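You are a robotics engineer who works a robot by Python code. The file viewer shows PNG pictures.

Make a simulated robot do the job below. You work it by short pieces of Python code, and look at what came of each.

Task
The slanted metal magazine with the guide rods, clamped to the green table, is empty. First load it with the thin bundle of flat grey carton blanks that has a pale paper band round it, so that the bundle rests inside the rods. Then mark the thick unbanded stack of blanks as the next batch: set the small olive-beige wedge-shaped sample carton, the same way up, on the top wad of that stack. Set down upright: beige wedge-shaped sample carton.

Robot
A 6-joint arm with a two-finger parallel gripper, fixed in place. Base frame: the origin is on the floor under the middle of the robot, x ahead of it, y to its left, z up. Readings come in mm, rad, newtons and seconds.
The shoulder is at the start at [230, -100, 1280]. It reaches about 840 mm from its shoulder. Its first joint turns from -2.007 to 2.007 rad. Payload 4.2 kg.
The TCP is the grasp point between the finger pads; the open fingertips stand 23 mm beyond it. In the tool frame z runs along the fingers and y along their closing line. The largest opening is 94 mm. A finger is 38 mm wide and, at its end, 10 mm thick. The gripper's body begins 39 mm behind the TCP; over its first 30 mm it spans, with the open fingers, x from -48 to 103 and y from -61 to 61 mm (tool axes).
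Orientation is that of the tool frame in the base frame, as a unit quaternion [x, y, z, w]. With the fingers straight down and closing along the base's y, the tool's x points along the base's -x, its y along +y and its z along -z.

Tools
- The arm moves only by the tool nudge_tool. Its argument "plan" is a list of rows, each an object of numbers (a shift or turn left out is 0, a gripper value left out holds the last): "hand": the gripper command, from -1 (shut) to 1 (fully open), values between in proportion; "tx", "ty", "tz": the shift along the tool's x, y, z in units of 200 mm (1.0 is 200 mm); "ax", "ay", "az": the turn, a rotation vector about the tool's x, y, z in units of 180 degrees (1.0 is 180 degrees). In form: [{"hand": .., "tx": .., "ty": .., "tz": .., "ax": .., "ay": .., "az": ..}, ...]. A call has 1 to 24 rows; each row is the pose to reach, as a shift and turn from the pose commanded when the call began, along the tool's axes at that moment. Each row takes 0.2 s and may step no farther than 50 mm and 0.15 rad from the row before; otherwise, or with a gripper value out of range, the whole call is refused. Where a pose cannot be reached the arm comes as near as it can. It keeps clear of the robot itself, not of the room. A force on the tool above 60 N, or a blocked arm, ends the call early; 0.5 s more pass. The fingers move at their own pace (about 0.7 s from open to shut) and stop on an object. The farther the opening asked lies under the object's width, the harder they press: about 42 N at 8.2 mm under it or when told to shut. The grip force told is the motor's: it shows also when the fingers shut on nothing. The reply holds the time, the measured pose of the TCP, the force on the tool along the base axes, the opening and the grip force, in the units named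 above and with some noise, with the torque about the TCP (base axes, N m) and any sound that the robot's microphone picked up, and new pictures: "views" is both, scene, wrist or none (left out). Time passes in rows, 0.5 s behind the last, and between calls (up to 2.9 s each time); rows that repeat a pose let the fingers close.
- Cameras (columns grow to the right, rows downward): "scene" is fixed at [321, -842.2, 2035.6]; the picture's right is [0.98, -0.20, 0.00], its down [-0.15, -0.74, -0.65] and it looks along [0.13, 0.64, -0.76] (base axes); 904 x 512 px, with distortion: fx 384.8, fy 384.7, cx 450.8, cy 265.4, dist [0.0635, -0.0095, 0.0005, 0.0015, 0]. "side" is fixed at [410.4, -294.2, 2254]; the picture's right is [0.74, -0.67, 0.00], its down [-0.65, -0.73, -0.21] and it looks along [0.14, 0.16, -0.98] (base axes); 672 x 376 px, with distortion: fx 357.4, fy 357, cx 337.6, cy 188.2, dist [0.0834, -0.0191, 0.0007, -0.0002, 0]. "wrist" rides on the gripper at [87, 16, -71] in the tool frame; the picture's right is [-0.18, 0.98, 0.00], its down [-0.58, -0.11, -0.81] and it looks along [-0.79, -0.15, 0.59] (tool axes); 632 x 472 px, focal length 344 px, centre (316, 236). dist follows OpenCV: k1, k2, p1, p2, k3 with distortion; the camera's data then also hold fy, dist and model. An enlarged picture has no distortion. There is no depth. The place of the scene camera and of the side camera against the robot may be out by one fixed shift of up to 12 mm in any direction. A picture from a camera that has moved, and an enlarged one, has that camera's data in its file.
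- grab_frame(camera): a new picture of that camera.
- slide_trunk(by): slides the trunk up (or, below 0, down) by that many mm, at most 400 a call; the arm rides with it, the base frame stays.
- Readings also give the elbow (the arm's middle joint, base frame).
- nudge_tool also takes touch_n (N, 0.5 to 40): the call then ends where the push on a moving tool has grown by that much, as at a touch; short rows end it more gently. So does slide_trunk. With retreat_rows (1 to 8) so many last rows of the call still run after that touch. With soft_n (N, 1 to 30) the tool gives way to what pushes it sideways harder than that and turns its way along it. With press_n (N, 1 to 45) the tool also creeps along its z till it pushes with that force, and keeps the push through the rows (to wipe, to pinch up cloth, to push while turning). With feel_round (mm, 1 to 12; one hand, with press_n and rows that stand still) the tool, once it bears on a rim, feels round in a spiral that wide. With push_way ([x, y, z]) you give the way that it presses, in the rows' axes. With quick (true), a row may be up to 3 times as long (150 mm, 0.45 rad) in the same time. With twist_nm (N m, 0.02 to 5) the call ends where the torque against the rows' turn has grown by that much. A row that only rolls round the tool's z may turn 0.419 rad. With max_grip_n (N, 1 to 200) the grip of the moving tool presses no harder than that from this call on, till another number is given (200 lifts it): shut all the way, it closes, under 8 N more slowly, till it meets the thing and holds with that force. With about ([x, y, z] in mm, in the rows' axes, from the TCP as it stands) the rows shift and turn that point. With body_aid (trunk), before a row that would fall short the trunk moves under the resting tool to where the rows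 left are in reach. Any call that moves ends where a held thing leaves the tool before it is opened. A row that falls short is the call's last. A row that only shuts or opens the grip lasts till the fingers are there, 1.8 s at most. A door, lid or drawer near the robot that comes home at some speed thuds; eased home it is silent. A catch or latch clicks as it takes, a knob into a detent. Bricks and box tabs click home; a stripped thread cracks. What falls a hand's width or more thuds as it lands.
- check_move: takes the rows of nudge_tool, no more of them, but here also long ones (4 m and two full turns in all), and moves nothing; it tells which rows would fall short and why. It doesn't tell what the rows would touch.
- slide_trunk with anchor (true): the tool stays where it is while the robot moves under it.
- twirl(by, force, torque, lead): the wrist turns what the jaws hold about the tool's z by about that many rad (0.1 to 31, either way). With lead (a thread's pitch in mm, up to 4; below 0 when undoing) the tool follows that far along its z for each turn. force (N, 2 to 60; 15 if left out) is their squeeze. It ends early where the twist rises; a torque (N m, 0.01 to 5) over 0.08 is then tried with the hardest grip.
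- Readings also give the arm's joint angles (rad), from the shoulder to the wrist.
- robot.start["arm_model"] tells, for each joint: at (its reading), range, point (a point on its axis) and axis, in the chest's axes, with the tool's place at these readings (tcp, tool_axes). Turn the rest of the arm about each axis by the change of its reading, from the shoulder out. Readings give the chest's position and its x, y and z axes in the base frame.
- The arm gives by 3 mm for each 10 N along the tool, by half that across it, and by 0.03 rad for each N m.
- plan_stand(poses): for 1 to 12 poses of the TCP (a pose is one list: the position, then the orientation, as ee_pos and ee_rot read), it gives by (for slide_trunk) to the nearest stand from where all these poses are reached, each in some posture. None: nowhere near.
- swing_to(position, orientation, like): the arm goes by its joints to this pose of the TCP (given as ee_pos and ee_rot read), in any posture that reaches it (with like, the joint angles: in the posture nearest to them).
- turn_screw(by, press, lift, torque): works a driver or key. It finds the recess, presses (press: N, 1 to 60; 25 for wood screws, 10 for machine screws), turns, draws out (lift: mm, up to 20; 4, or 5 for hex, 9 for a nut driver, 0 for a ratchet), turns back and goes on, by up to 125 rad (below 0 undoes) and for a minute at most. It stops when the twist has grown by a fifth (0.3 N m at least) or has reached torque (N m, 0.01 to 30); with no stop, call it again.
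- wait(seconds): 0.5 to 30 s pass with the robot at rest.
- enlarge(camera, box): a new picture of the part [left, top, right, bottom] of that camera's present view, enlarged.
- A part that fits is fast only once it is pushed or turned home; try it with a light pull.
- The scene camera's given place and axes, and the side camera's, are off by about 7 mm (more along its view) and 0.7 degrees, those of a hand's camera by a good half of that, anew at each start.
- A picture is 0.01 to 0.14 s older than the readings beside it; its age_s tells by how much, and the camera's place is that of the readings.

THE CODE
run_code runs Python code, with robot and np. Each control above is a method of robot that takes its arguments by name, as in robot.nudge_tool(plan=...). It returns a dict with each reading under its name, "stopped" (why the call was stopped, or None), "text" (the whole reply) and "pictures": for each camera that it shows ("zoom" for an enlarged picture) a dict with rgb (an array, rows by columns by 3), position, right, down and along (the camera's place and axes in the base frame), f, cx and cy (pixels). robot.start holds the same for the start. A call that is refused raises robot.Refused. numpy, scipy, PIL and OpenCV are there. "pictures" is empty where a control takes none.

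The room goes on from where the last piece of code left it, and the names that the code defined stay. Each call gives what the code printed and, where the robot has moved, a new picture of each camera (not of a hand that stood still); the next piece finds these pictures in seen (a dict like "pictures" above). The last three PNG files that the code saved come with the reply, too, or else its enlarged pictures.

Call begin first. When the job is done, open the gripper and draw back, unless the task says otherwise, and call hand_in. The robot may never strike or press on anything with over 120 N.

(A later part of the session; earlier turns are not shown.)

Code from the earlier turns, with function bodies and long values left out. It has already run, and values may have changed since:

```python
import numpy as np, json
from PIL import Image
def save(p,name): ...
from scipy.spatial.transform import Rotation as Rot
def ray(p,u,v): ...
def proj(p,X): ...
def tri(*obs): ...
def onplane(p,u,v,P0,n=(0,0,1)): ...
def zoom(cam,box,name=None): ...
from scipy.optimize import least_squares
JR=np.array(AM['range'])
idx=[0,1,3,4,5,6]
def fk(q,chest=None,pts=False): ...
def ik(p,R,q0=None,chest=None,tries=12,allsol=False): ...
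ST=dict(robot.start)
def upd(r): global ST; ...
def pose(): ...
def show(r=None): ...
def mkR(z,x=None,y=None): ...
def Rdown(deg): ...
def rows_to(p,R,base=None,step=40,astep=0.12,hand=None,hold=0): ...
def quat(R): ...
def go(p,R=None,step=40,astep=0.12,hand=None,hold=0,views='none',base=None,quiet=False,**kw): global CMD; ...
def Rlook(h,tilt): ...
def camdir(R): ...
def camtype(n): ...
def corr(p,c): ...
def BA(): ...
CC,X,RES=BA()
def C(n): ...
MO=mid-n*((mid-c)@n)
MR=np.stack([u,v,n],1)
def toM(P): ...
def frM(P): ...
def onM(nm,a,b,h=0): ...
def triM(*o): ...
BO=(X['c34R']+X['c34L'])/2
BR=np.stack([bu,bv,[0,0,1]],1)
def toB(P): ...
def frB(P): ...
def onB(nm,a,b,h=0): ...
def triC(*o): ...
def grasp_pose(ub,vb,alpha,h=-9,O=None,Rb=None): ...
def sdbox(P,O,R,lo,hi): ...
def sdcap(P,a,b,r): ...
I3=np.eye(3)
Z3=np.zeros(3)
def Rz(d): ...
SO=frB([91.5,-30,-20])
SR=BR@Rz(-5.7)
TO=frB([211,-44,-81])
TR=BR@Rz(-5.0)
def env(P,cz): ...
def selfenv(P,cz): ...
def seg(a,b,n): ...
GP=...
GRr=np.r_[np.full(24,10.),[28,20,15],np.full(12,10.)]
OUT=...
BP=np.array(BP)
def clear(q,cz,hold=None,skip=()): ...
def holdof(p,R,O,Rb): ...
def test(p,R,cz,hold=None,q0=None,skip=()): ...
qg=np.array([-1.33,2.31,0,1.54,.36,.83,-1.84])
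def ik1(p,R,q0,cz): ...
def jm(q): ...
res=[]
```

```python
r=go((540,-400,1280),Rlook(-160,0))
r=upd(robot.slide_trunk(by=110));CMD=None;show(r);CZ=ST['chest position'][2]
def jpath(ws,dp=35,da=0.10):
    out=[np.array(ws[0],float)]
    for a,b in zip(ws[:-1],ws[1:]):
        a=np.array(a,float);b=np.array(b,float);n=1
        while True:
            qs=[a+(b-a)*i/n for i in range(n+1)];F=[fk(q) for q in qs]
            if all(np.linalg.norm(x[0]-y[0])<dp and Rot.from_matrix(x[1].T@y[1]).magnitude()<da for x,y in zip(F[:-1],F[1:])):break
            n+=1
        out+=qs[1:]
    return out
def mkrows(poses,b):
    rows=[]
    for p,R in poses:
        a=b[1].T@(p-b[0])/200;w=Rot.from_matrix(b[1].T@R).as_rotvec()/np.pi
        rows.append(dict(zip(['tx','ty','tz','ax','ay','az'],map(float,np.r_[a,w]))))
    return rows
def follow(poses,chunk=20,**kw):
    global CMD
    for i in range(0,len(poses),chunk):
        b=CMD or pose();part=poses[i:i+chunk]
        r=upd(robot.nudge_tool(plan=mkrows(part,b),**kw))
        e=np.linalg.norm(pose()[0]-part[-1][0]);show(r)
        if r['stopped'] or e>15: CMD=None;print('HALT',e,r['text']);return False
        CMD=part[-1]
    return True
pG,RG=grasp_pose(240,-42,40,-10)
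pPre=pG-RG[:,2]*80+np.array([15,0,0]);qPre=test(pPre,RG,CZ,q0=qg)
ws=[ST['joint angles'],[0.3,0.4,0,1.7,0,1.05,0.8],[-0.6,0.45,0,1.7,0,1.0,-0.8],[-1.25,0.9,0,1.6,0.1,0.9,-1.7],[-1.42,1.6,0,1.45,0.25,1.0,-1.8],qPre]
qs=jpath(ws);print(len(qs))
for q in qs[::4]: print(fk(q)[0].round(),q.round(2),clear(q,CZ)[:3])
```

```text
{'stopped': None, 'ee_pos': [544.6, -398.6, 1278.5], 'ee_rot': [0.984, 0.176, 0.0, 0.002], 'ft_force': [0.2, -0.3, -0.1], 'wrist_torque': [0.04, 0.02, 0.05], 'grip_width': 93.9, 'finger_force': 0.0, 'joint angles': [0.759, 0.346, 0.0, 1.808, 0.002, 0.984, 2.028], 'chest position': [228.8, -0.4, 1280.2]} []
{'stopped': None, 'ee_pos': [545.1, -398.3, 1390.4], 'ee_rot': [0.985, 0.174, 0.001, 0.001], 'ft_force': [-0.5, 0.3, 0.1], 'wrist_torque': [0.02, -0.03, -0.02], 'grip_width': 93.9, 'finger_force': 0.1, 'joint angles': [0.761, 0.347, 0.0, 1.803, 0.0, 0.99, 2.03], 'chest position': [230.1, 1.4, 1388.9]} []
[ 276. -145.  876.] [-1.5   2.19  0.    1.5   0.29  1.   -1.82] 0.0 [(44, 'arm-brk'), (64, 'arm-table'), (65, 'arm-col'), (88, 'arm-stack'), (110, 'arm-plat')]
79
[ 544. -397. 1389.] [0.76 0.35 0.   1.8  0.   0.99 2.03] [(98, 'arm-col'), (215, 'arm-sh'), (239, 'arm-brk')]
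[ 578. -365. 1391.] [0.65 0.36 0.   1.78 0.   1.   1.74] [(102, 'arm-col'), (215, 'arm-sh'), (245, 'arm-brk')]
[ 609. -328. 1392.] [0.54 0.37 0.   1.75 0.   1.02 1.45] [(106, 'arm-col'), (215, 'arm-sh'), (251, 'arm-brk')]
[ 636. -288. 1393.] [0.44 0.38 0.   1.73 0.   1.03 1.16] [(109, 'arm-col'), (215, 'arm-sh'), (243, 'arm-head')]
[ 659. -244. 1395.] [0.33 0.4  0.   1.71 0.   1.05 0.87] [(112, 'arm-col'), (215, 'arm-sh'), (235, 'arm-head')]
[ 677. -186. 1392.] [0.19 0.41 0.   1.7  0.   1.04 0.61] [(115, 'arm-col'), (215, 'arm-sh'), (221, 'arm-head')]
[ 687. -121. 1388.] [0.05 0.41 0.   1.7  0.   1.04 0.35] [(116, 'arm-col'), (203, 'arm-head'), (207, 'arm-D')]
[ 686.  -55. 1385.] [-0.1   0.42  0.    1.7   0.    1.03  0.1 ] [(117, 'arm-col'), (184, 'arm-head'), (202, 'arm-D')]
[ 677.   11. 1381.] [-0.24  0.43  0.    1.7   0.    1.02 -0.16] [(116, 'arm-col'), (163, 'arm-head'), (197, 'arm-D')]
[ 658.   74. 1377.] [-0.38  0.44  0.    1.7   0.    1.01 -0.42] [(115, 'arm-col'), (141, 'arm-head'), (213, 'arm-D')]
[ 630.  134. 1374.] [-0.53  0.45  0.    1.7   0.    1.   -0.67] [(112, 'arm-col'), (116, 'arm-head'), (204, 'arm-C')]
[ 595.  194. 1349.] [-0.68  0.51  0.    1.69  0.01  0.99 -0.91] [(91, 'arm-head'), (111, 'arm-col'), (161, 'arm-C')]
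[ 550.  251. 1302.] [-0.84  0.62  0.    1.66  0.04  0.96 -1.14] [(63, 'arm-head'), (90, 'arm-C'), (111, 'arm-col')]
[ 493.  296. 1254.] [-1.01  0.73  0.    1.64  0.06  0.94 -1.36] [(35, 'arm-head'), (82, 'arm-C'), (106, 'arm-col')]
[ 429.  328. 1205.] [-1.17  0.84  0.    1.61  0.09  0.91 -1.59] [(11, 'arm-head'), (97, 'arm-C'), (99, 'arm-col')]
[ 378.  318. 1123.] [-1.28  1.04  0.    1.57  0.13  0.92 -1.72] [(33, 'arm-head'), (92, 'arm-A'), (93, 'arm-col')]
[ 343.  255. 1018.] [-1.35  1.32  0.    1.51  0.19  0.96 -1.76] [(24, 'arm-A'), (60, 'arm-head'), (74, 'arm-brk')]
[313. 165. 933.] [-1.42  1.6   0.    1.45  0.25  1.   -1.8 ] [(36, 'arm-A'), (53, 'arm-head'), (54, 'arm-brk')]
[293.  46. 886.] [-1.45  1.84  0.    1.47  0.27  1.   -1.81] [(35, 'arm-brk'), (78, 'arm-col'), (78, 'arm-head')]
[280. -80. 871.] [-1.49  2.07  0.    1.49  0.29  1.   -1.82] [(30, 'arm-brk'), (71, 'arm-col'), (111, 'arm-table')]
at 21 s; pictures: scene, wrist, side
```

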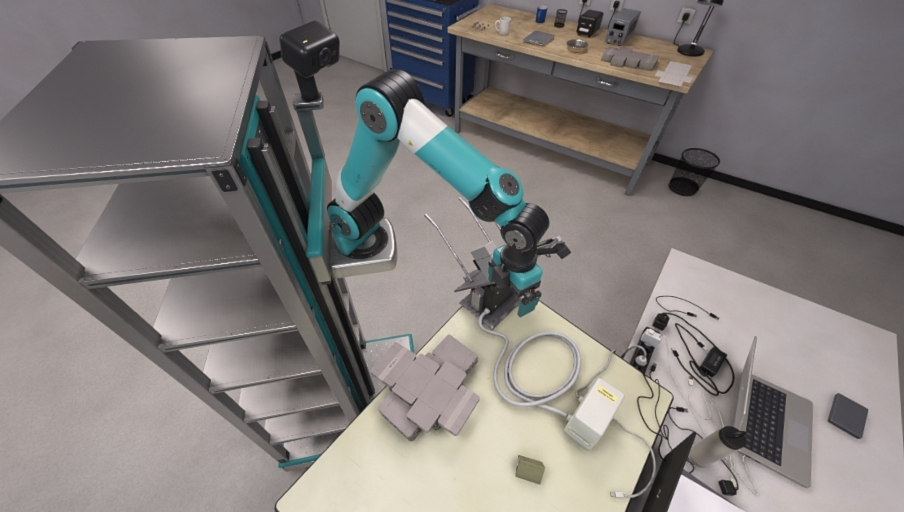

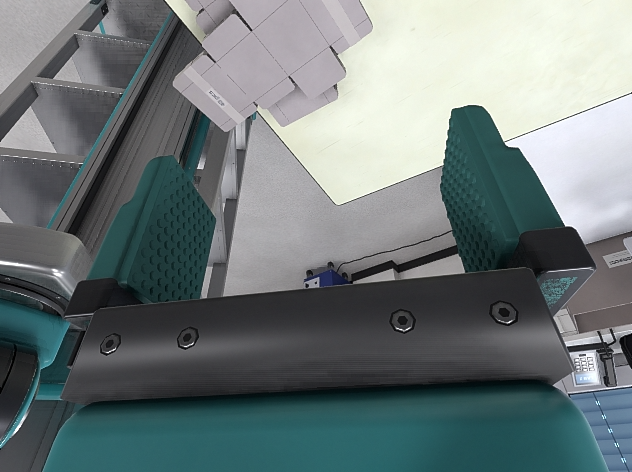

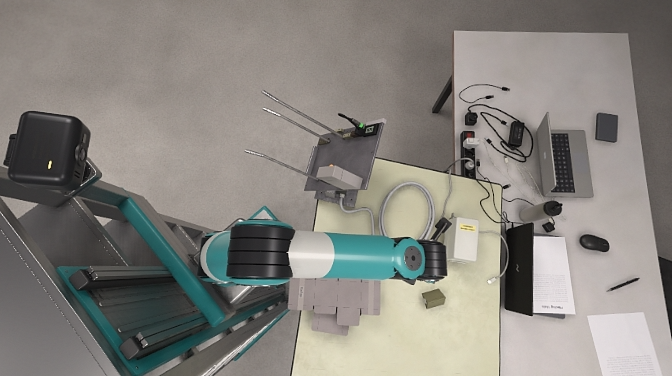

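```python
S1=seen['scene'];D1=seen['side'];print(triC(('S1',310,47),('D1',48,150)),triC(('S1',309,103),('D1',80,178)))
import time
def clearv(q,cz,hold=None):
    p,R,J=fk(q,np.array([229.5,0.5,cz]),True)
    up=seg(J[1],J[3],8)[2:];fo=np.r_[seg(J[3],J[4],6),seg(J[4],J[5],3),seg(J[5],p-R[:,2]*85,4)]
    P=np.r_[up,J[3][None],fo,p+GP@R.T];rr=np.r_[np.full(6,52.),72,np.full(13,46.),GRr]
    o=[(d-rr).min() for d in env(P,cz).values()]+[(d-rr)[6:].min() for d in selfenv(P,cz).values()]
    if hold is not None:
        Q=p+(hold[0]+BP@hold[1].T)@R.T
        o+=[d.min() for d in {**env(Q,cz),**selfenv(Q,cz)}.values()]+[sdcap(Q,J[1],J[3],55).min()]
    return np.array(o),p,R
def optpath(ws,cz,hold=None,N=22,want=75,nfev=25,extra=None,wsm=150):
    ws=np.array(ws,float);s=np.r_[0,np.cumsum(np.linalg.norm(np.diff(ws,axis=0),axis=1))]
    Q=np.stack([np.interp(np.linspace(0,s[-1],N),s,ws[:,j]) for j in range(7)],1)
    lo=JR[idx,0]+0.12;hi=JR[idx,1]-0.12
    def pen(q):
        c,p,R=clearv(q,cz,hold);c=np.maximum(want-c,0)**2/40
        return c if extra is None else np.r_[c,extra(q,p,R)]
    def build(x):
        q=Q.copy();q[1:-1,idx]=x.reshape(-1,6);return q
    D=np.zeros((N-1,N));D[range(N-1),range(N-1)]=-1;D[range(N-1),range(1,N)]=1
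    D2=np.diff(D,axis=0);Dm_=np.r_[D*wsm*.5,D2*wsm]
    def f(x):
        q=build(x);return np.r_[np.concatenate([pen(a) for a in q[1:-1]]),(Dm_@q[:,idx]).ravel()]
    def jac(x):
        q=build(x);from scipy.linalg import block_diag
        B=[]
        for a in q[1:-1]:
            f0=pen(a);B.append(np.stack([(pen(a+np.eye(7)[j]*2e-3)-f0)/2e-3 for j in idx],1))
        return np.r_[block_diag(*B),np.kron(Dm_[:,1:-1],np.eye(6))]
    x0=np.clip(Q[1:-1,idx],lo+1e-3,hi-1e-3).ravel()
    s=least_squares(f,x0,jac,bounds=(np.tile(lo,N-2),np.tile(hi,N-2)),max_nfev=nfev)
    return build(s.x)
t=time.time()
ws=[[0.0,0.42,0,1.7,0,1.03,-0.3],[-0.6,0.45,0,1.9,0,0.9,-0.8],[-1.1,1.0,0,2.0,0.1,0.5,-1.2],[-1.35,1.6,0,1.8,0.25,0.8,-1.6],qPre]
Qp=optpath(ws,CZ);print(time.time()-t)
for q in Qp: print(fk(q)[0].round(),q.round(2),clear(q,CZ)[:3])
```

```text
(array([ 185.6,  170.6, 1663.6]), [0.1, 0.1]) (array([ 144.7,  189.8, 1524.6]), [0.3, 0.3])
4.971614360809326
[ 688.  -99. 1386.] [ 0.    0.42  0.    1.7   0.    1.03 -0.3 ] [(117, 'arm-col'), (196, 'arm-D'), (198, 'arm-head')]
[ 673.  -47. 1354.] [-0.11  0.48  0.    1.73 -0.01  1.05 -0.38] [(121, 'arm-col'), (169, 'arm-D'), (190, 'arm-head')]
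[ 649.    1. 1323.] [-0.23  0.53  0.    1.75 -0.02  1.06 -0.45] [(125, 'arm-col'), (134, 'arm-D'), (179, 'arm-head')]
[ 619.   43. 1295.] [-0.34  0.59  0.    1.78 -0.02  1.08 -0.53] [(115, 'arm-D'), (127, 'arm-col'), (154, 'arm-sensor')]
[ 584.   79. 1269.] [-0.45  0.64  0.    1.8  -0.03  1.1  -0.61] [(120, 'arm-D'), (128, 'arm-col'), (152, 'arm-head')]
[ 545.  108. 1244.] [-0.56  0.7   0.    1.83 -0.04  1.11 -0.68] [(128, 'arm-col'), (136, 'arm-D'), (136, 'arm-head')]
[ 503.  129. 1222.] [-0.68  0.76  0.    1.85 -0.04  1.13 -0.76] [(106, 'arm-C'), (119, 'arm-head'), (126, 'arm-col')]
[ 461.  143. 1200.] [-0.79  0.82  0.    1.87 -0.05  1.14 -0.84] [(101, 'arm-C'), (102, 'arm-head'), (115, 'arm-A')]
[ 420.  149. 1179.] [-0.89  0.89  0.    1.89 -0.05  1.16 -0.91] [(86, 'arm-A'), (88, 'arm-head'), (113, 'arm-C')]
[ 382.  147. 1158.] [-0.99  0.97  0.    1.91 -0.05  1.16 -0.98] [(67, 'arm-A'), (79, 'arm-head'), (115, 'arm-col')]
[ 348.  138. 1135.] [-1.08  1.05  0.    1.91 -0.05  1.17 -1.06] [(67, 'arm-A'), (78, 'arm-head'), (110, 'arm-col')]
[ 322.  125. 1109.] [-1.16  1.15  0.    1.91 -0.04  1.16 -1.13] [(69, 'arm-A'), (88, 'arm-head'), (105, 'arm-col')]
[ 302.  107. 1082.] [-1.22  1.25  0.    1.89 -0.02  1.15 -1.2 ] [(71, 'arm-A'), (93, 'arm-head'), (100, 'arm-col')]
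[ 288.   87. 1054.] [-1.27  1.36  0.    1.86  0.    1.14 -1.27] [(67, 'arm-A'), (86, 'arm-head'), (96, 'arm-col')]
[ 279.   62. 1025.] [-1.3   1.48  0.    1.83  0.03  1.13 -1.34] [(66, 'arm-A'), (82, 'arm-head'), (92, 'arm-brk')]
[275.  33. 997.] [-1.31  1.59  0.    1.79  0.06  1.11 -1.41] [(73, 'arm-A'), (83, 'arm-head'), (88, 'arm-brk')]
[273.   1. 970.] [-1.31  1.71  0.    1.75  0.1   1.09 -1.48] [(81, 'arm-A'), (85, 'arm-brk'), (92, 'arm-col')]
[270. -32. 946.] [-1.31  1.82  0.    1.7   0.13  1.07 -1.54] [(80, 'arm-brk'), (90, 'arm-A'), (91, 'arm-col')]
[268. -66. 924.] [-1.31  1.93  0.    1.65  0.17  1.06 -1.61] [(72, 'arm-brk'), (90, 'arm-col'), (102, 'arm-A')]
[266. -99. 906.] [-1.34  2.03  0.    1.6   0.21  1.04 -1.68] [(65, 'arm-brk'), (86, 'arm-col'), (97, 'arm-table')]
[ 268. -126.  890.] [-1.4   2.12  0.    1.55  0.25  1.02 -1.75] [(57, 'arm-brk'), (75, 'arm-table'), (80, 'arm-col')]
[ 277. -143.  876.] [-1.5   2.19  0.    1.5   0.29  1.   -1.82] [(44, 'arm-brk'), (64, 'arm-table'), (65, 'arm-col')]
at 21 s; pictures: none, as the robot has not moved
```

```python
qs=jpath([ST['joint angles']]+list(Qp[:12]))
print(len(qs),min(clear(q,CZ)[0] for q in qs))
follow([fk(q) for q in qs[1:]])
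print(Qp[11])
```

```text
61 (62, 'arm-A')
{'stopped': None, 'ee_pos': [659.9, -219.3, 1385.5], 'ee_rot': [0.386, 0.923, -0.002, -0.002], 'ft_force': [0.4, 0.4, -0.1], 'wrist_torque': [0.02, 0.0, 0.01], 'grip_width': 93.9, 'finger_force': 0.1, 'joint angles': [0.265, 0.389, 0.0, 1.751, 0.005, 1.005, 0.522], 'chest position': [230.2, 1.3, 1388.9]} []
{'stopped': None, 'ee_pos': [618.7, 44.0, 1295.5], 'ee_rot': [-0.425, 0.892, 0.021, -0.154], 'ft_force': [0.6, -0.3, -0.4], 'wrist_torque': [0.06, 0.0, 0.01], 'grip_width': 93.9, 'finger_force': 0.1, 'joint angles': [-0.346, 0.59, 0.0, 1.777, -0.021, 1.086, -0.527], 'chest position': [230.2, 1.3, 1388.9]} []
{'stopped': None, 'ee_pos': [320.4, 122.3, 1106.7], 'ee_rot': [0.786, -0.344, -0.008, 0.514], 'ft_force': [-0.6, -0.7, -0.7], 'wrist_torque': [-0.03, 0.0, -0.01], 'grip_width': 93.9, 'finger_force': 0.1, 'joint angles': [-1.161, 1.155, 0.0, 1.906, -0.038, 1.161, -1.131], 'chest position': [230.2, 1.5, 1388.9]} []
[-1.157  1.149  0.     1.906 -0.038  1.164 -1.127]
at 34 s; pictures: scene, wrist, side
```

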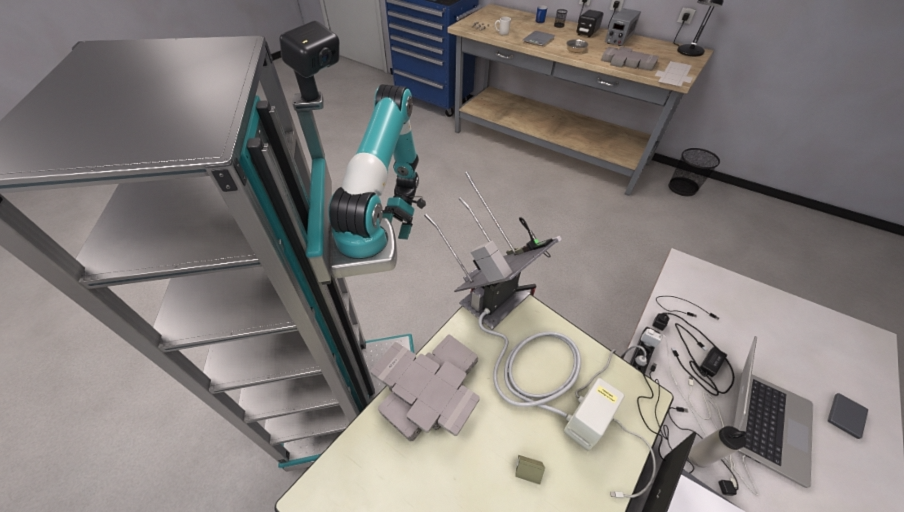

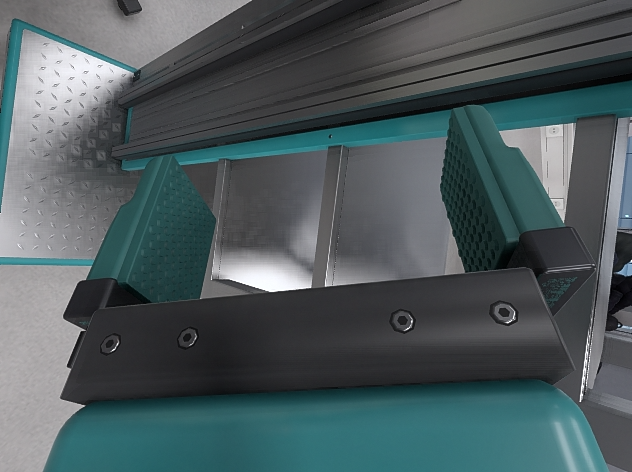

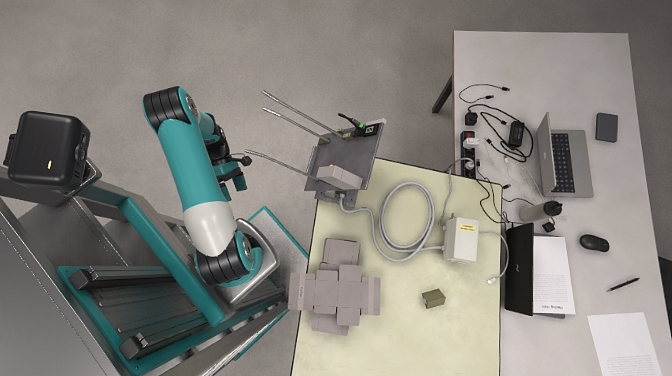

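```python
qs=jpath(list(Qp[11:]),dp=25)
P=[fk(q) for q in qs[1:]];P[-1]=(pPre,RG);print(len(P))
t=robot.check_move(plan=mkrows(P,CMD))['text'];print(t)
if 'every row is in reach' in t: follow(P+[P[-1]],chunk=24)
W7=robot.grab_frame(camera='wrist')['pictures']['wrist']
```

```text
20
every row is in reach
{'stopped': None, 'ee_pos': [274.2, -143.3, 876.1], 'ee_rot': [0.708, 0.033, 0.03, 0.705], 'ft_force': [-0.1, -0.1, 0.3], 'wrist_torque': [0.03, -0.04, 0.0], 'grip_width': 93.9, 'finger_force': 0.2, 'joint angles': [-1.515, 2.187, 0.0, 1.51, 0.271, 0.997, -1.803], 'chest position': [230.1, 1.5, 1388.9]} []
at 39 s; pictures: scene, wrist, side
```

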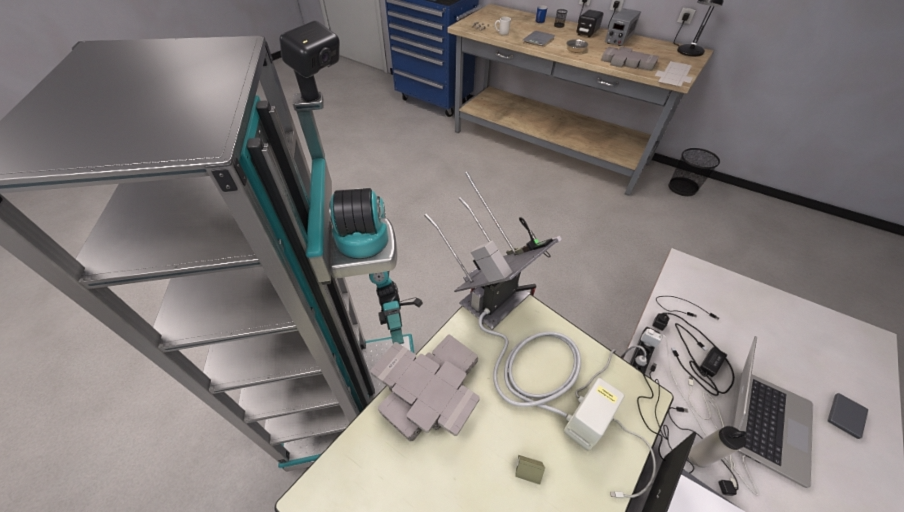

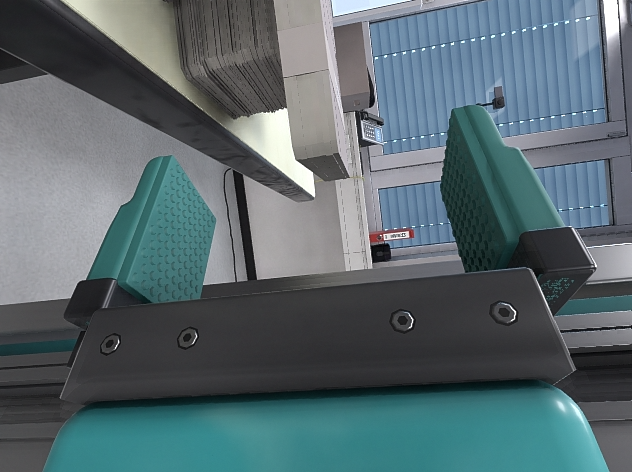

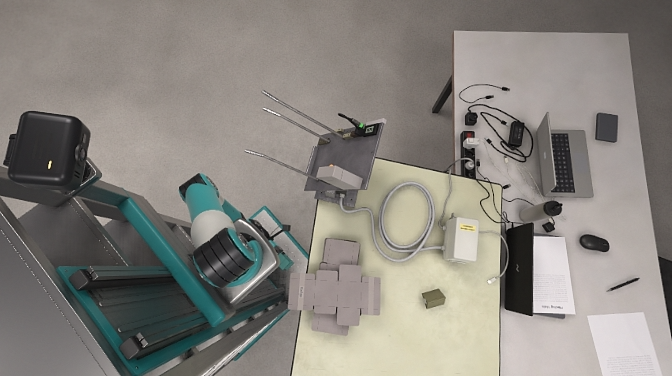

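```python
from PIL import ImageDraw
def overlay(p,lines,name,ct=0,scale=1.5):
    c=corr(p,CC[ct]);im=Image.fromarray(np.asarray(p['rgb']).astype('uint8'));im=im.resize((int(im.width*scale),int(im.height*scale)),Image.LANCZOS);d=ImageDraw.Draw(im)
    for L,col in lines:
        L=np.array(L,float);L=np.concatenate([np.linspace(a,b,12) for a,b in zip(L[:-1],L[1:])])
        ok=(L-c['position'])@c['along']>15;uv=(proj(c,L)+.5)*scale
        for i in range(len(L)-1):
            if ok[i] and ok[i+1]: d.line([tuple(uv[i]),tuple(uv[i+1])],fill=col,width=1)
    im.save(name)
def blines(O,Rb,th=20):
    o=np.r_[OUT,OUT[:1]]
    return [(O+np.c_[o,np.zeros(len(o))]@Rb.T,'red'),(O+np.c_[o,np.full(len(o),-th)]@Rb.T,'blue')]
overlay(W7,blines(BO,BR),'a.png')
def onBplane(nm,a,b,axis,val):
    nn=BR[:,axis];return toB(onplane(C(nm),a,b,BO+nn*val,nn)).round(1)
for a in [(284,77),(328,70),(298,160),(338,153)]: print(a,onBplane('W7',*a,1,-67))
print(triC(('W7',236,118),('W1b',190,87)), toB(pose()[0]))
```

```text
(284, 77) [228.1 -67.  -19.5]
(328, 70) [228.6 -67.   -0.3]
(298, 160) [264.1 -67.  -17.9]
(338, 153) [263.7 -67.   -0.2]
(array([ 279.2, -233.1,  835.8]), [8.8, 8.8]) [ 292.517 -103.983   -9.6  ]
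at 39 s; pictures: a.png
```

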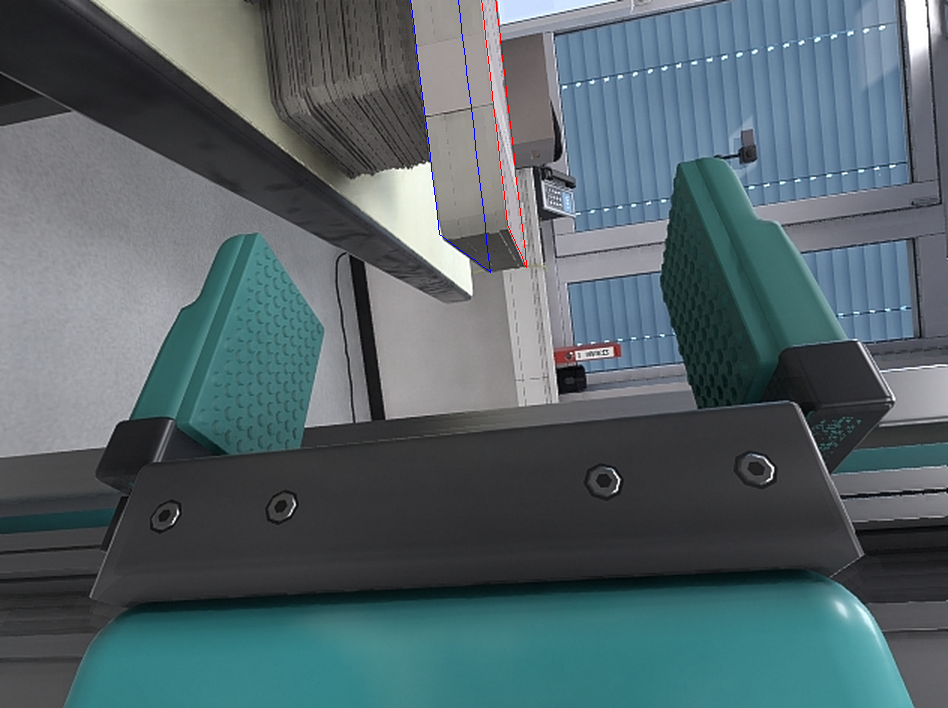

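```python
CMD=None
r=go(pose()[0],pose()[1],hand=0.25,hold=2)
CMD=None
r=go(pG-RG[:,2]*25,RG,step=10,touch_n=5,hold=1)
CMD=None
r=go(pG,RG,step=8,touch_n=5,hold=1)
print(toB(pose()[0]),Rot.from_matrix(RG.T@pose()[1]).as_rotvec())
W8=robot.grab_frame(camera='wrist')['pictures']['wrist'];overlay(W8,blines(BO,BR),'a.png')
zoom('scene',[350,300,490,440],'b.png');
```

```text
{'stopped': None, 'ee_pos': [274.2, -143.3, 876.0], 'ee_rot': [0.708, 0.033, 0.03, 0.705], 'ft_force': [-0.4, 0.2, 0.3], 'wrist_torque': [-0.02, 0.0, -0.01], 'grip_width': 59.0, 'finger_force': 0.1, 'joint angles': [-1.515, 2.187, 0.0, 1.508, 0.271, 0.998, -1.803], 'chest position': [230.2, 1.5, 1388.9]} []
{'stopped': None, 'ee_pos': [263.5, -201.6, 876.0], 'ee_rot': [0.706, 0.03, 0.034, 0.706], 'ft_force': [0.5, 0.6, -0.1], 'wrist_torque': [0.0, 0.02, 0.02], 'grip_width': 59.0, 'finger_force': 0.0, 'joint angles': [-1.536, 2.267, 0.0, 1.564, 0.195, 0.871, -1.716], 'chest position': [230.2, 1.4, 1388.9]} []
{'stopped': None, 'ee_pos': [267.5, -223.4, 876.9], 'ee_rot': [0.704, 0.034, 0.03, 0.708], 'ft_force': [0.3, -1.1, -0.1], 'wrist_torque': [-0.03, 0.04, -0.03], 'grip_width': 59.0, 'finger_force': 0.1, 'joint angles': [-1.496, 2.307, 0.0, 1.574, 0.243, 0.822, -1.756], 'chest position': [230.2, 1.4, 1388.9]} []
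[240.671 -42.559  -8.8  ] [-0.005  0.002 -0.006]
at 44 s; pictures: scene, wrist, side, a.png, b.png
```

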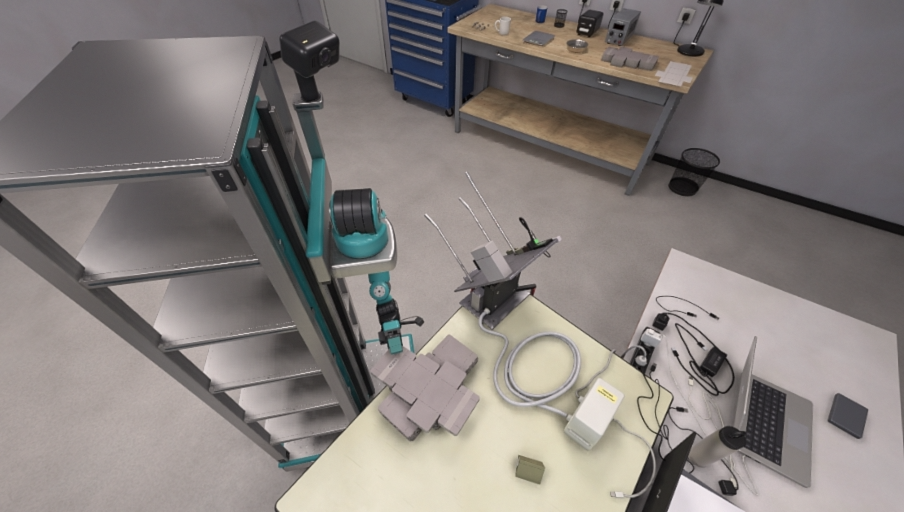

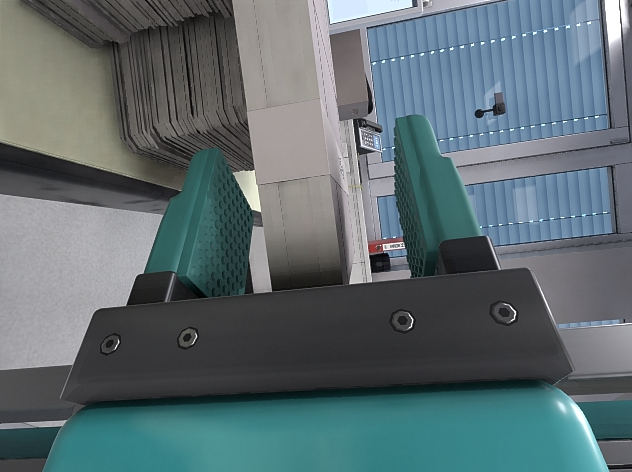

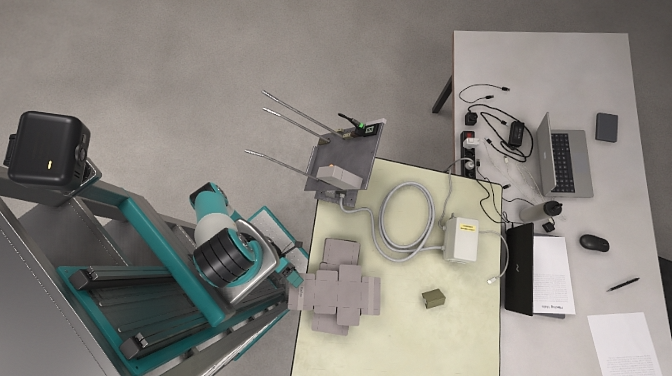

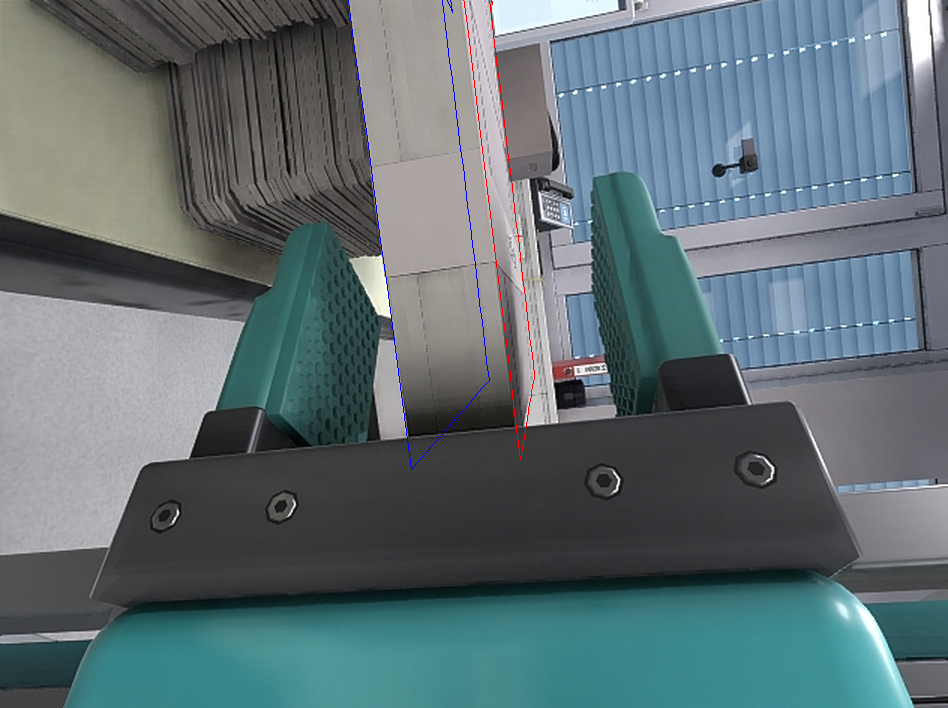

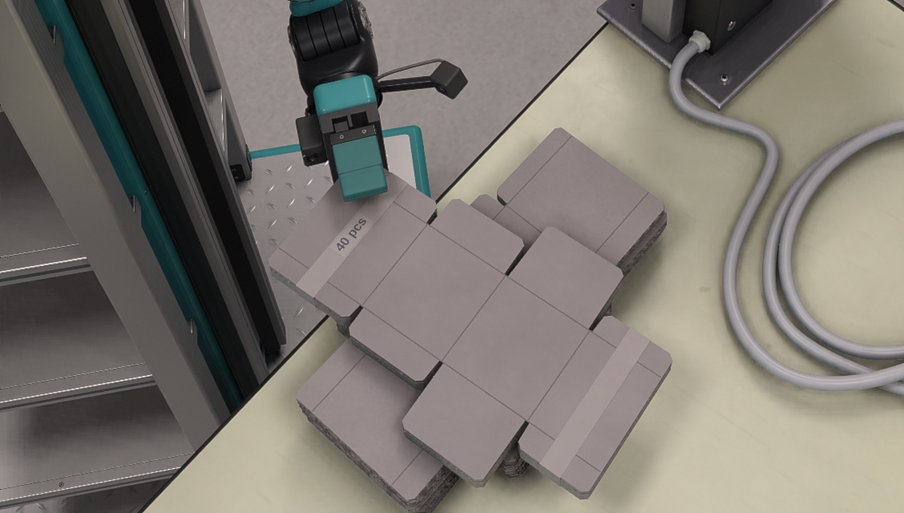

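```python
r=upd(robot.nudge_tool(plan=[{'hand':-0.45}]*2));show(r)
r=upd(robot.nudge_tool(plan=[{'hand':-1}]*3));show(r)
pg0,Rg0=pose();H1=holdof(pg0,Rg0,BO,BR)
for dz in (5,12,22):
    r=go(pG+[0,0,dz],RG,step=4,hold=3)
W9=robot.grab_frame(camera='wrist')['pictures']['wrist']
p,R=pose();print(Rot.from_matrix(RG.T@R).as_rotvec());overlay(W9,blines(p+R@H1[0],R@H1[1]),'a.png')
```

```text
{'stopped': None, 'ee_pos': [267.5, -223.5, 876.8], 'ee_rot': [0.704, 0.034, 0.03, 0.708], 'ft_force': [0.0, -0.5, 0.1], 'wrist_torque': [-0.04, -0.04, -0.04], 'grip_width': 26.0, 'finger_force': 0.1, 'joint angles': [-1.496, 2.307, 0.0, 1.574, 0.244, 0.822, -1.756], 'chest position': [230.2, 1.5, 1388.9]} []
{'stopped': None, 'ee_pos': [266.8, -222.5, 874.7], 'ee_rot': [0.706, 0.031, 0.032, 0.707], 'ft_force': [0.1, 0.4, -0.3], 'wrist_torque': [0.18, -0.11, 0.01], 'grip_width': 19.8, 'finger_force': 42.6, 'joint angles': [-1.494, 2.306, 0.0, 1.574, 0.244, 0.817, -1.751], 'chest position': [230.3, 1.4, 1388.9]} []
{'stopped': None, 'ee_pos': [269.1, -223.4, 880.3], 'ee_rot': [0.71, 0.036, 0.026, 0.702], 'ft_force': [-0.1, -0.2, -5.2], 'wrist_torque': [0.56, 0.24, 0.0], 'grip_width': 19.8, 'finger_force': 41.9, 'joint angles': [-1.491, 2.29, 0.0, 1.607, 0.243, 0.787, -1.758], 'chest position': [230.3, 1.3, 1388.9]} []
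{'stopped': None, 'ee_pos': [268.4, -223.3, 886.4], 'ee_rot': [0.716, 0.037, 0.024, 0.697], 'ft_force': [0.6, -0.6, -7.3], 'wrist_torque': [0.93, 0.56, -0.01], 'grip_width': 19.8, 'finger_force': 41.8, 'joint angles': [-1.484, 2.269, 0.0, 1.649, 0.241, 0.752, -1.759], 'chest position': [230.4, 1.3, 1388.9]} []
{'stopped': None, 'ee_pos': [269.6, -223.8, 897.9], 'ee_rot': [0.707, 0.032, 0.028, 0.706], 'ft_force': [-0.7, 0.4, -6.6], 'wrist_torque': [0.97, 0.53, 0.0], 'grip_width': 19.8, 'finger_force': 42.2, 'joint angles': [-1.48, 2.253, 0.0, 1.681, 0.246, 0.763, -1.749], 'chest position': [230.5, 1.3, 1388.9]} []
[ 0.002 -0.003 -0.006]
at 50 s; pictures: scene, wrist, side, a.png
```

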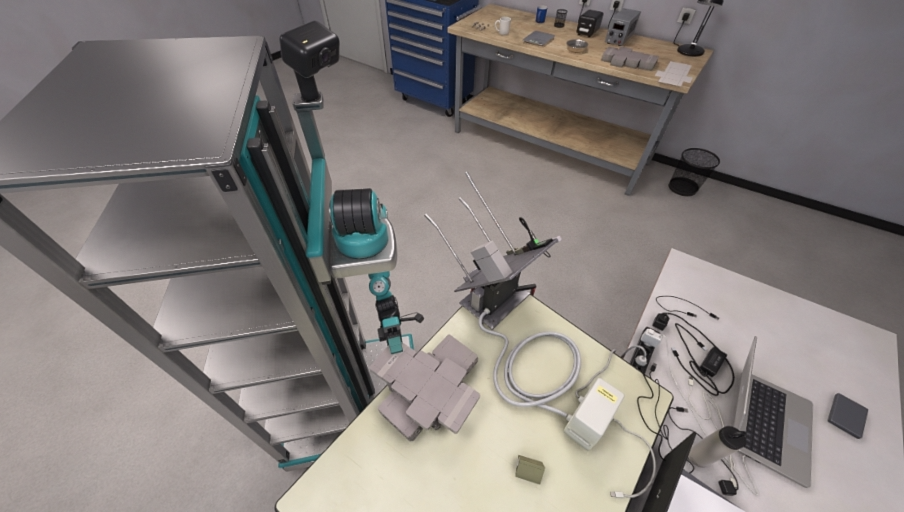

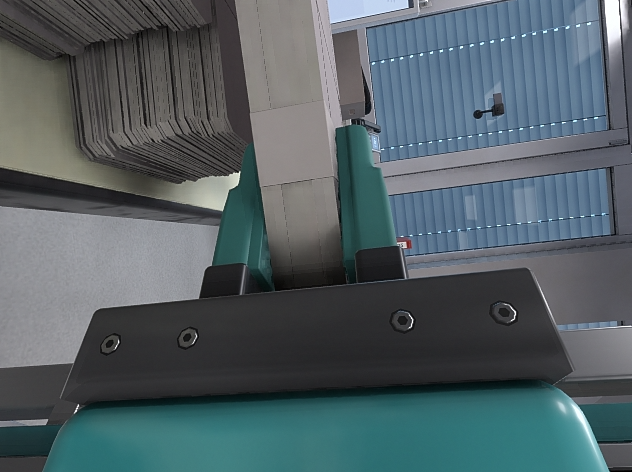

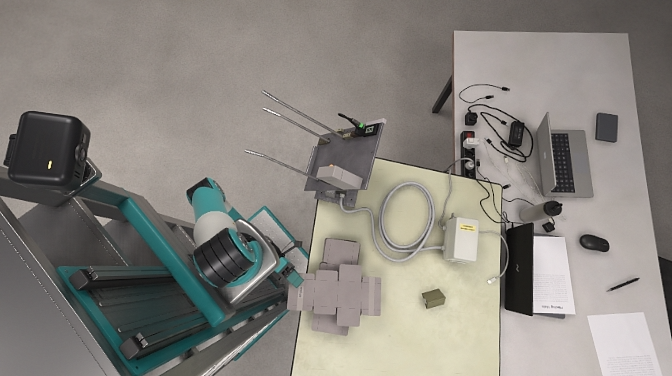

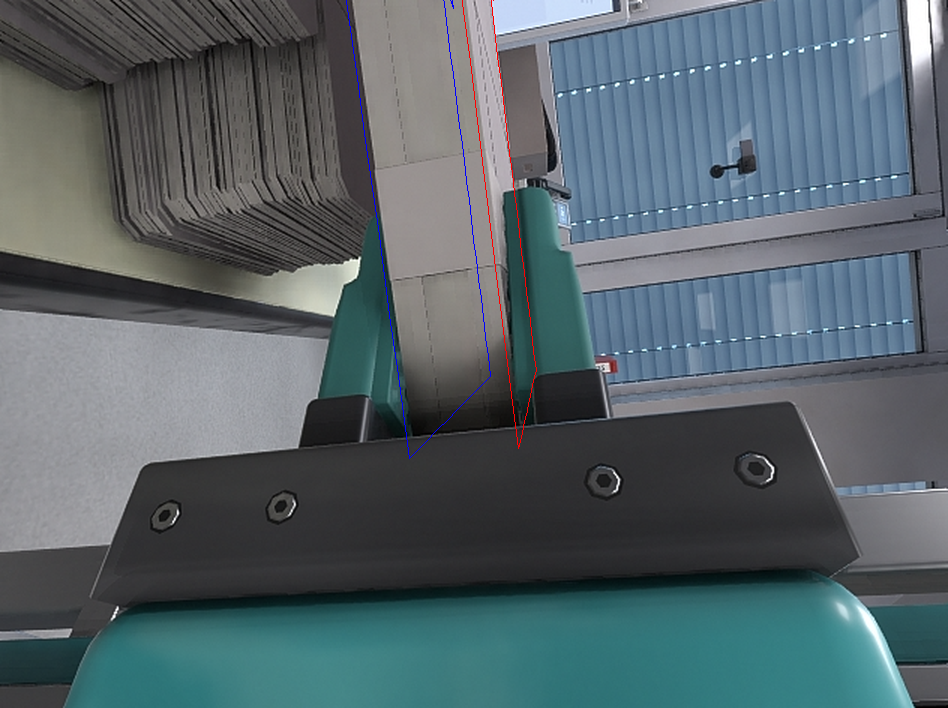

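```python
BR2=BR@Rz(-27);BO2=frB([95,-60,0])-BR2@np.array([92,0,0])
pP,RP=grasp_pose(240,-42,40,-10,BO2,BR2)
from scipy.spatial.transform import Slerp
def interp(a,b,n): 
    s=Slerp([0,1],Rot.from_matrix([a[1],b[1]]));return [(a[0]+(b[0]-a[0])*t,s(t).as_matrix()) for t in np.linspace(0,1,n+1)[1:]]
P=interp((pG+[0,0,22],RG),(pP+[0,0,22],RP),16);q=np.array(ST['joint angles'])
for p,R in P[1::2]: q=test(p,R,CZ,H1,q0=q)
t=robot.check_move(plan=mkrows(P,CMD))['text'];print(t)
if 'every row is in reach' in t: follow(P+[P[-1]]*2,chunk=24)
zoom('scene',[350,290,500,440],'b.png');zoom('side',[275,205,405,345],'c.png');
```

```text
[ 281. -216.  898.] [-1.31  2.24  0.    1.66  0.41  0.77 -1.86] 0.0 [(15, 'arm-stack'), (23, 'bun-stack'), (33, 'arm-table'), (76, 'bun-col'), (83, 'bun-table')]
[ 295. -208.  898.] [-1.17  2.22  0.    1.63  0.54  0.79 -1.97] 0.0 [(23, 'arm-stack'), (23, 'bun-stack'), (32, 'arm-table'), (83, 'bun-table'), (85, 'arm-A')]
[ 309. -200.  898.] [-1.06  2.2   0.    1.59  0.64  0.81 -2.07] 0.0 [(22, 'bun-stack'), (25, 'arm-stack'), (32, 'arm-table'), (76, 'arm-A'), (83, 'arm-plat')]
[ 322. -192.  898.] [-0.96  2.18  0.    1.55  0.73  0.84 -2.16] 0.0 [(17, 'arm-stack'), (22, 'bun-stack'), (32, 'arm-table'), (74, 'arm-A'), (79, 'arm-plat')]
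[ 336. -184.  898.] [-0.89  2.16  0.    1.5   0.81  0.88 -2.25] 0.0 [(9, 'arm-stack'), (22, 'bun-stack'), (32, 'arm-table'), (76, 'arm-A'), (78, 'arm-plat')]
[ 350. -176.  898.] [-0.82  2.15  0.    1.45  0.88  0.92 -2.33] 0.0 [(5, 'arm-stack'), (22, 'bun-stack'), (32, 'arm-table'), (74, 'arm-A'), (78, 'arm-plat')]
[ 363. -168.  898.] [-0.77  2.14  0.    1.38  0.95  0.97 -2.43] 0.0 [(13, 'arm-stack'), (22, 'bun-stack'), (32, 'arm-table'), (64, 'arm-A'), (73, 'arm-plate')]
[ 377. -160.  898.] [-0.73  2.14  0.    1.3   1.03  1.03 -2.53] 0.0 [(22, 'bun-stack'), (25, 'arm-stack'), (32, 'arm-table'), (52, 'arm-plate'), (53, 'arm-A')]
every row is in reach
{'stopped': None, 'ee_pos': [376.6, -159.4, 897.5], 'ee_rot': [0.691, -0.134, -0.137, 0.697], 'ft_force': [-0.3, -0.2, -7.8], 'wrist_torque': [1.14, 0.04, 0.01], 'grip_width': 19.8, 'finger_force': 42.5, 'joint angles': [-0.737, 2.152, 0.0, 1.283, 1.047, 1.045, -2.552], 'chest position': [230.4, 1.3, 1388.9]} []
at 54 s; pictures: scene, wrist, side, b.png, c.png
```

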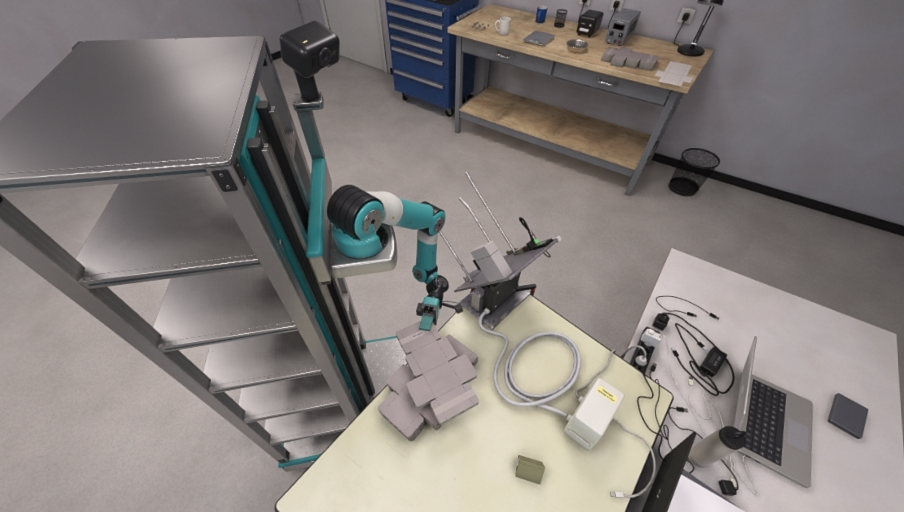

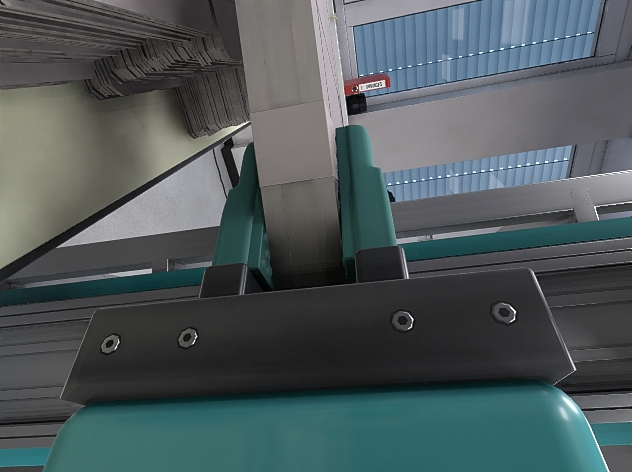

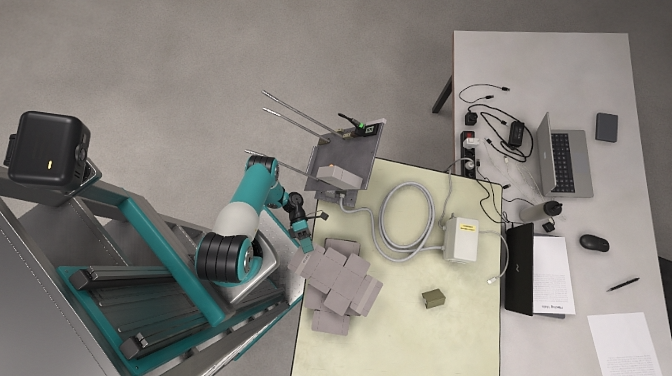

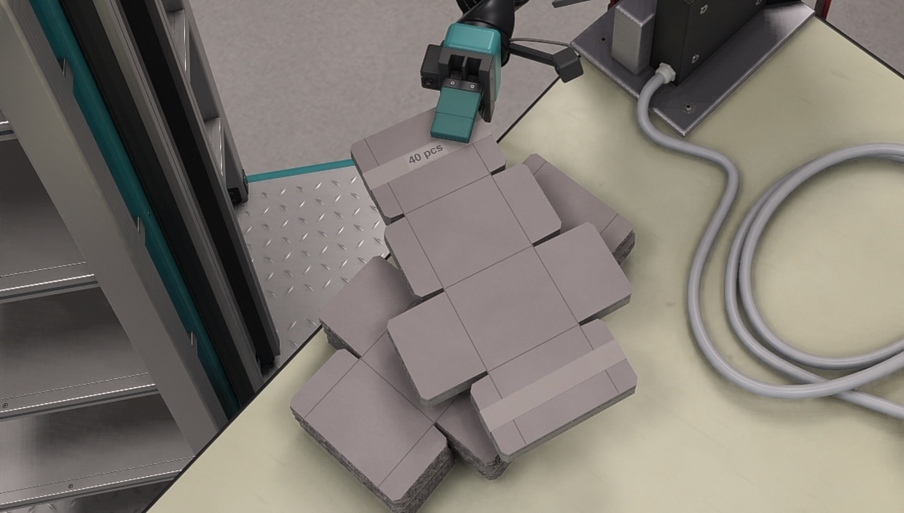

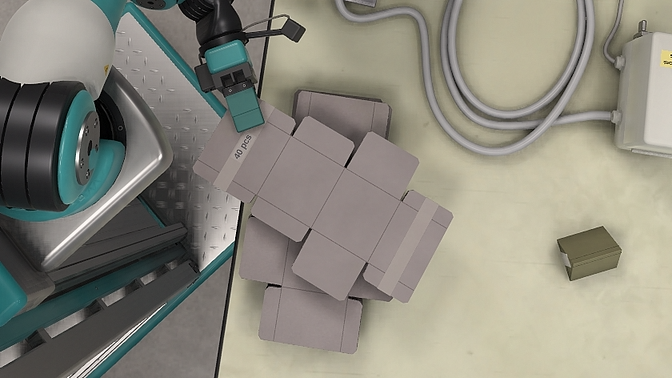

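```python
for dz in (6,2,0):
    r=go(pP+[0,0,dz],RP,step=3,hold=3)
    if r['ft_force'][2]>-2: break
r=upd(robot.wait(seconds=1));show(r)
print(Rot.from_matrix(RP.T@pose()[1]).as_rotvec())
```

```text
{'stopped': None, 'ee_pos': [378.5, -159.1, 881.6], 'ee_rot': [0.692, -0.135, -0.135, 0.696], 'ft_force': [-0.9, 1.1, -6.7], 'wrist_torque': [1.11, 0.07, 0.01], 'grip_width': 19.8, 'finger_force': 41.6, 'joint angles': [-0.747, 2.213, 0.0, 1.171, 1.107, 1.075, -2.623], 'chest position': [230.4, 1.3, 1388.9]} []
{'stopped': None, 'ee_pos': [376.6, -159.5, 877.1], 'ee_rot': [0.692, -0.135, -0.135, 0.696], 'ft_force': [-0.1, 0.2, -7.0], 'wrist_torque': [1.11, 0.07, -0.03], 'grip_width': 19.8, 'finger_force': 41.7, 'joint angles': [-0.749, 2.238, 0.0, 1.127, 1.14, 1.086, -2.66], 'chest position': [230.4, 1.3, 1388.9]} []
{'stopped': None, 'ee_pos': [377.7, -159.1, 875.4], 'ee_rot': [0.692, -0.135, -0.135, 0.696], 'ft_force': [-0.1, -0.4, -5.0], 'wrist_torque': [1.0, -0.02, 0.02], 'grip_width': 19.8, 'finger_force': 41.9, 'joint angles': [-0.749, 2.257, 0.0, 1.094, 1.168, 1.091, -2.688], 'chest position': [230.4, 1.4, 1388.9]} []
{'stopped': None, 'ee_pos': [377.7, -159.1, 875.4], 'ee_rot': [0.692, -0.135, -0.135, 0.696], 'ft_force': [0.4, -0.2, -4.7], 'wrist_torque': [1.04, -0.03, 0.0], 'grip_width': 19.8, 'finger_force': 41.8, 'joint angles': [-0.749, 2.257, 0.0, 1.096, 1.168, 1.091, -2.688], 'chest position': [230.4, 1.3, 1388.9]} []
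[-0.006 -0.001  0.001]
at 60 s; pictures: scene, wrist, side
```

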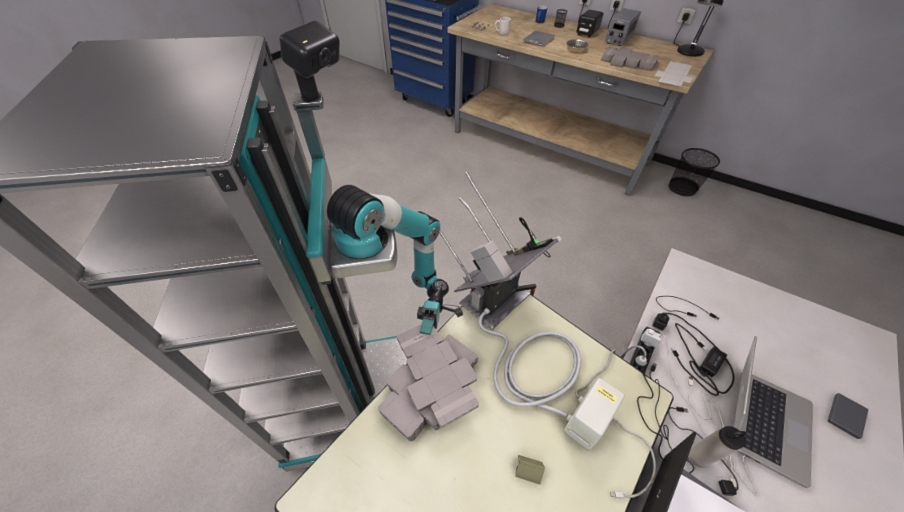

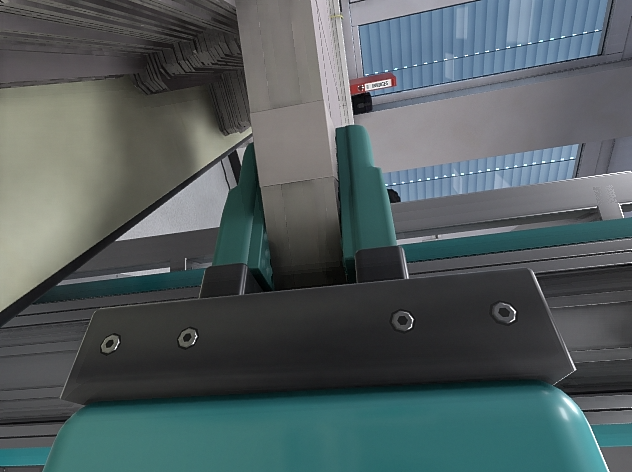

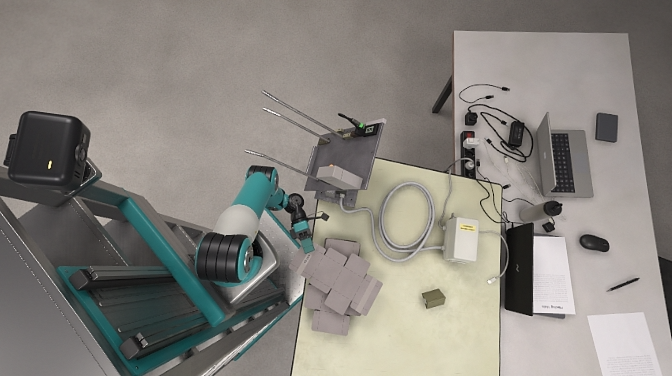

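```python
r=upd(robot.nudge_tool(plan=[{'hand':h} for h in (-0.7,-0.62,-0.55,-0.48,-0.4,-0.3,-0.15,0.0,0.1,0.1,0.1)]));show(r)
r=upd(robot.wait(seconds=1));show(r)
W10=robot.grab_frame(camera='wrist')['pictures']['wrist'];overlay(W10,blines(BO2,BR2),'a.png')
Sx=zoom('scene',[350,290,500,440]);overlay(Sx,blines(BO2,BR2),'b.png',1,1)
Dx=zoom('side',[275,205,405,345]);overlay(Dx,blines(BO2,BR2),'c.png',2,1.5)
```

```text
{'stopped': None, 'ee_pos': [377.3, -159.3, 875.9], 'ee_rot': [0.693, -0.134, -0.136, 0.695], 'ft_force': [0.1, -0.1, -1.2], 'wrist_torque': [0.01, 0.0, 0.01], 'grip_width': 51.8, 'finger_force': 0.1, 'joint angles': [-0.744, 2.243, 0.0, 1.119, 1.138, 1.082, -2.662], 'chest position': [230.3, 1.4, 1388.9]} []
{'stopped': None, 'ee_pos': [377.2, -159.4, 875.9], 'ee_rot': [0.693, -0.134, -0.136, 0.695], 'ft_force': [0.3, -0.1, 0.1], 'wrist_torque': [-0.02, 0.02, 0.01], 'grip_width': 51.8, 'finger_force': 0.1, 'joint angles': [-0.744, 2.243, 0.0, 1.121, 1.138, 1.08, -2.66], 'chest position': [230.3, 1.5, 1388.9]} []
at 65 s; pictures: scene, wrist, side, a.png, b.png, c.png
```

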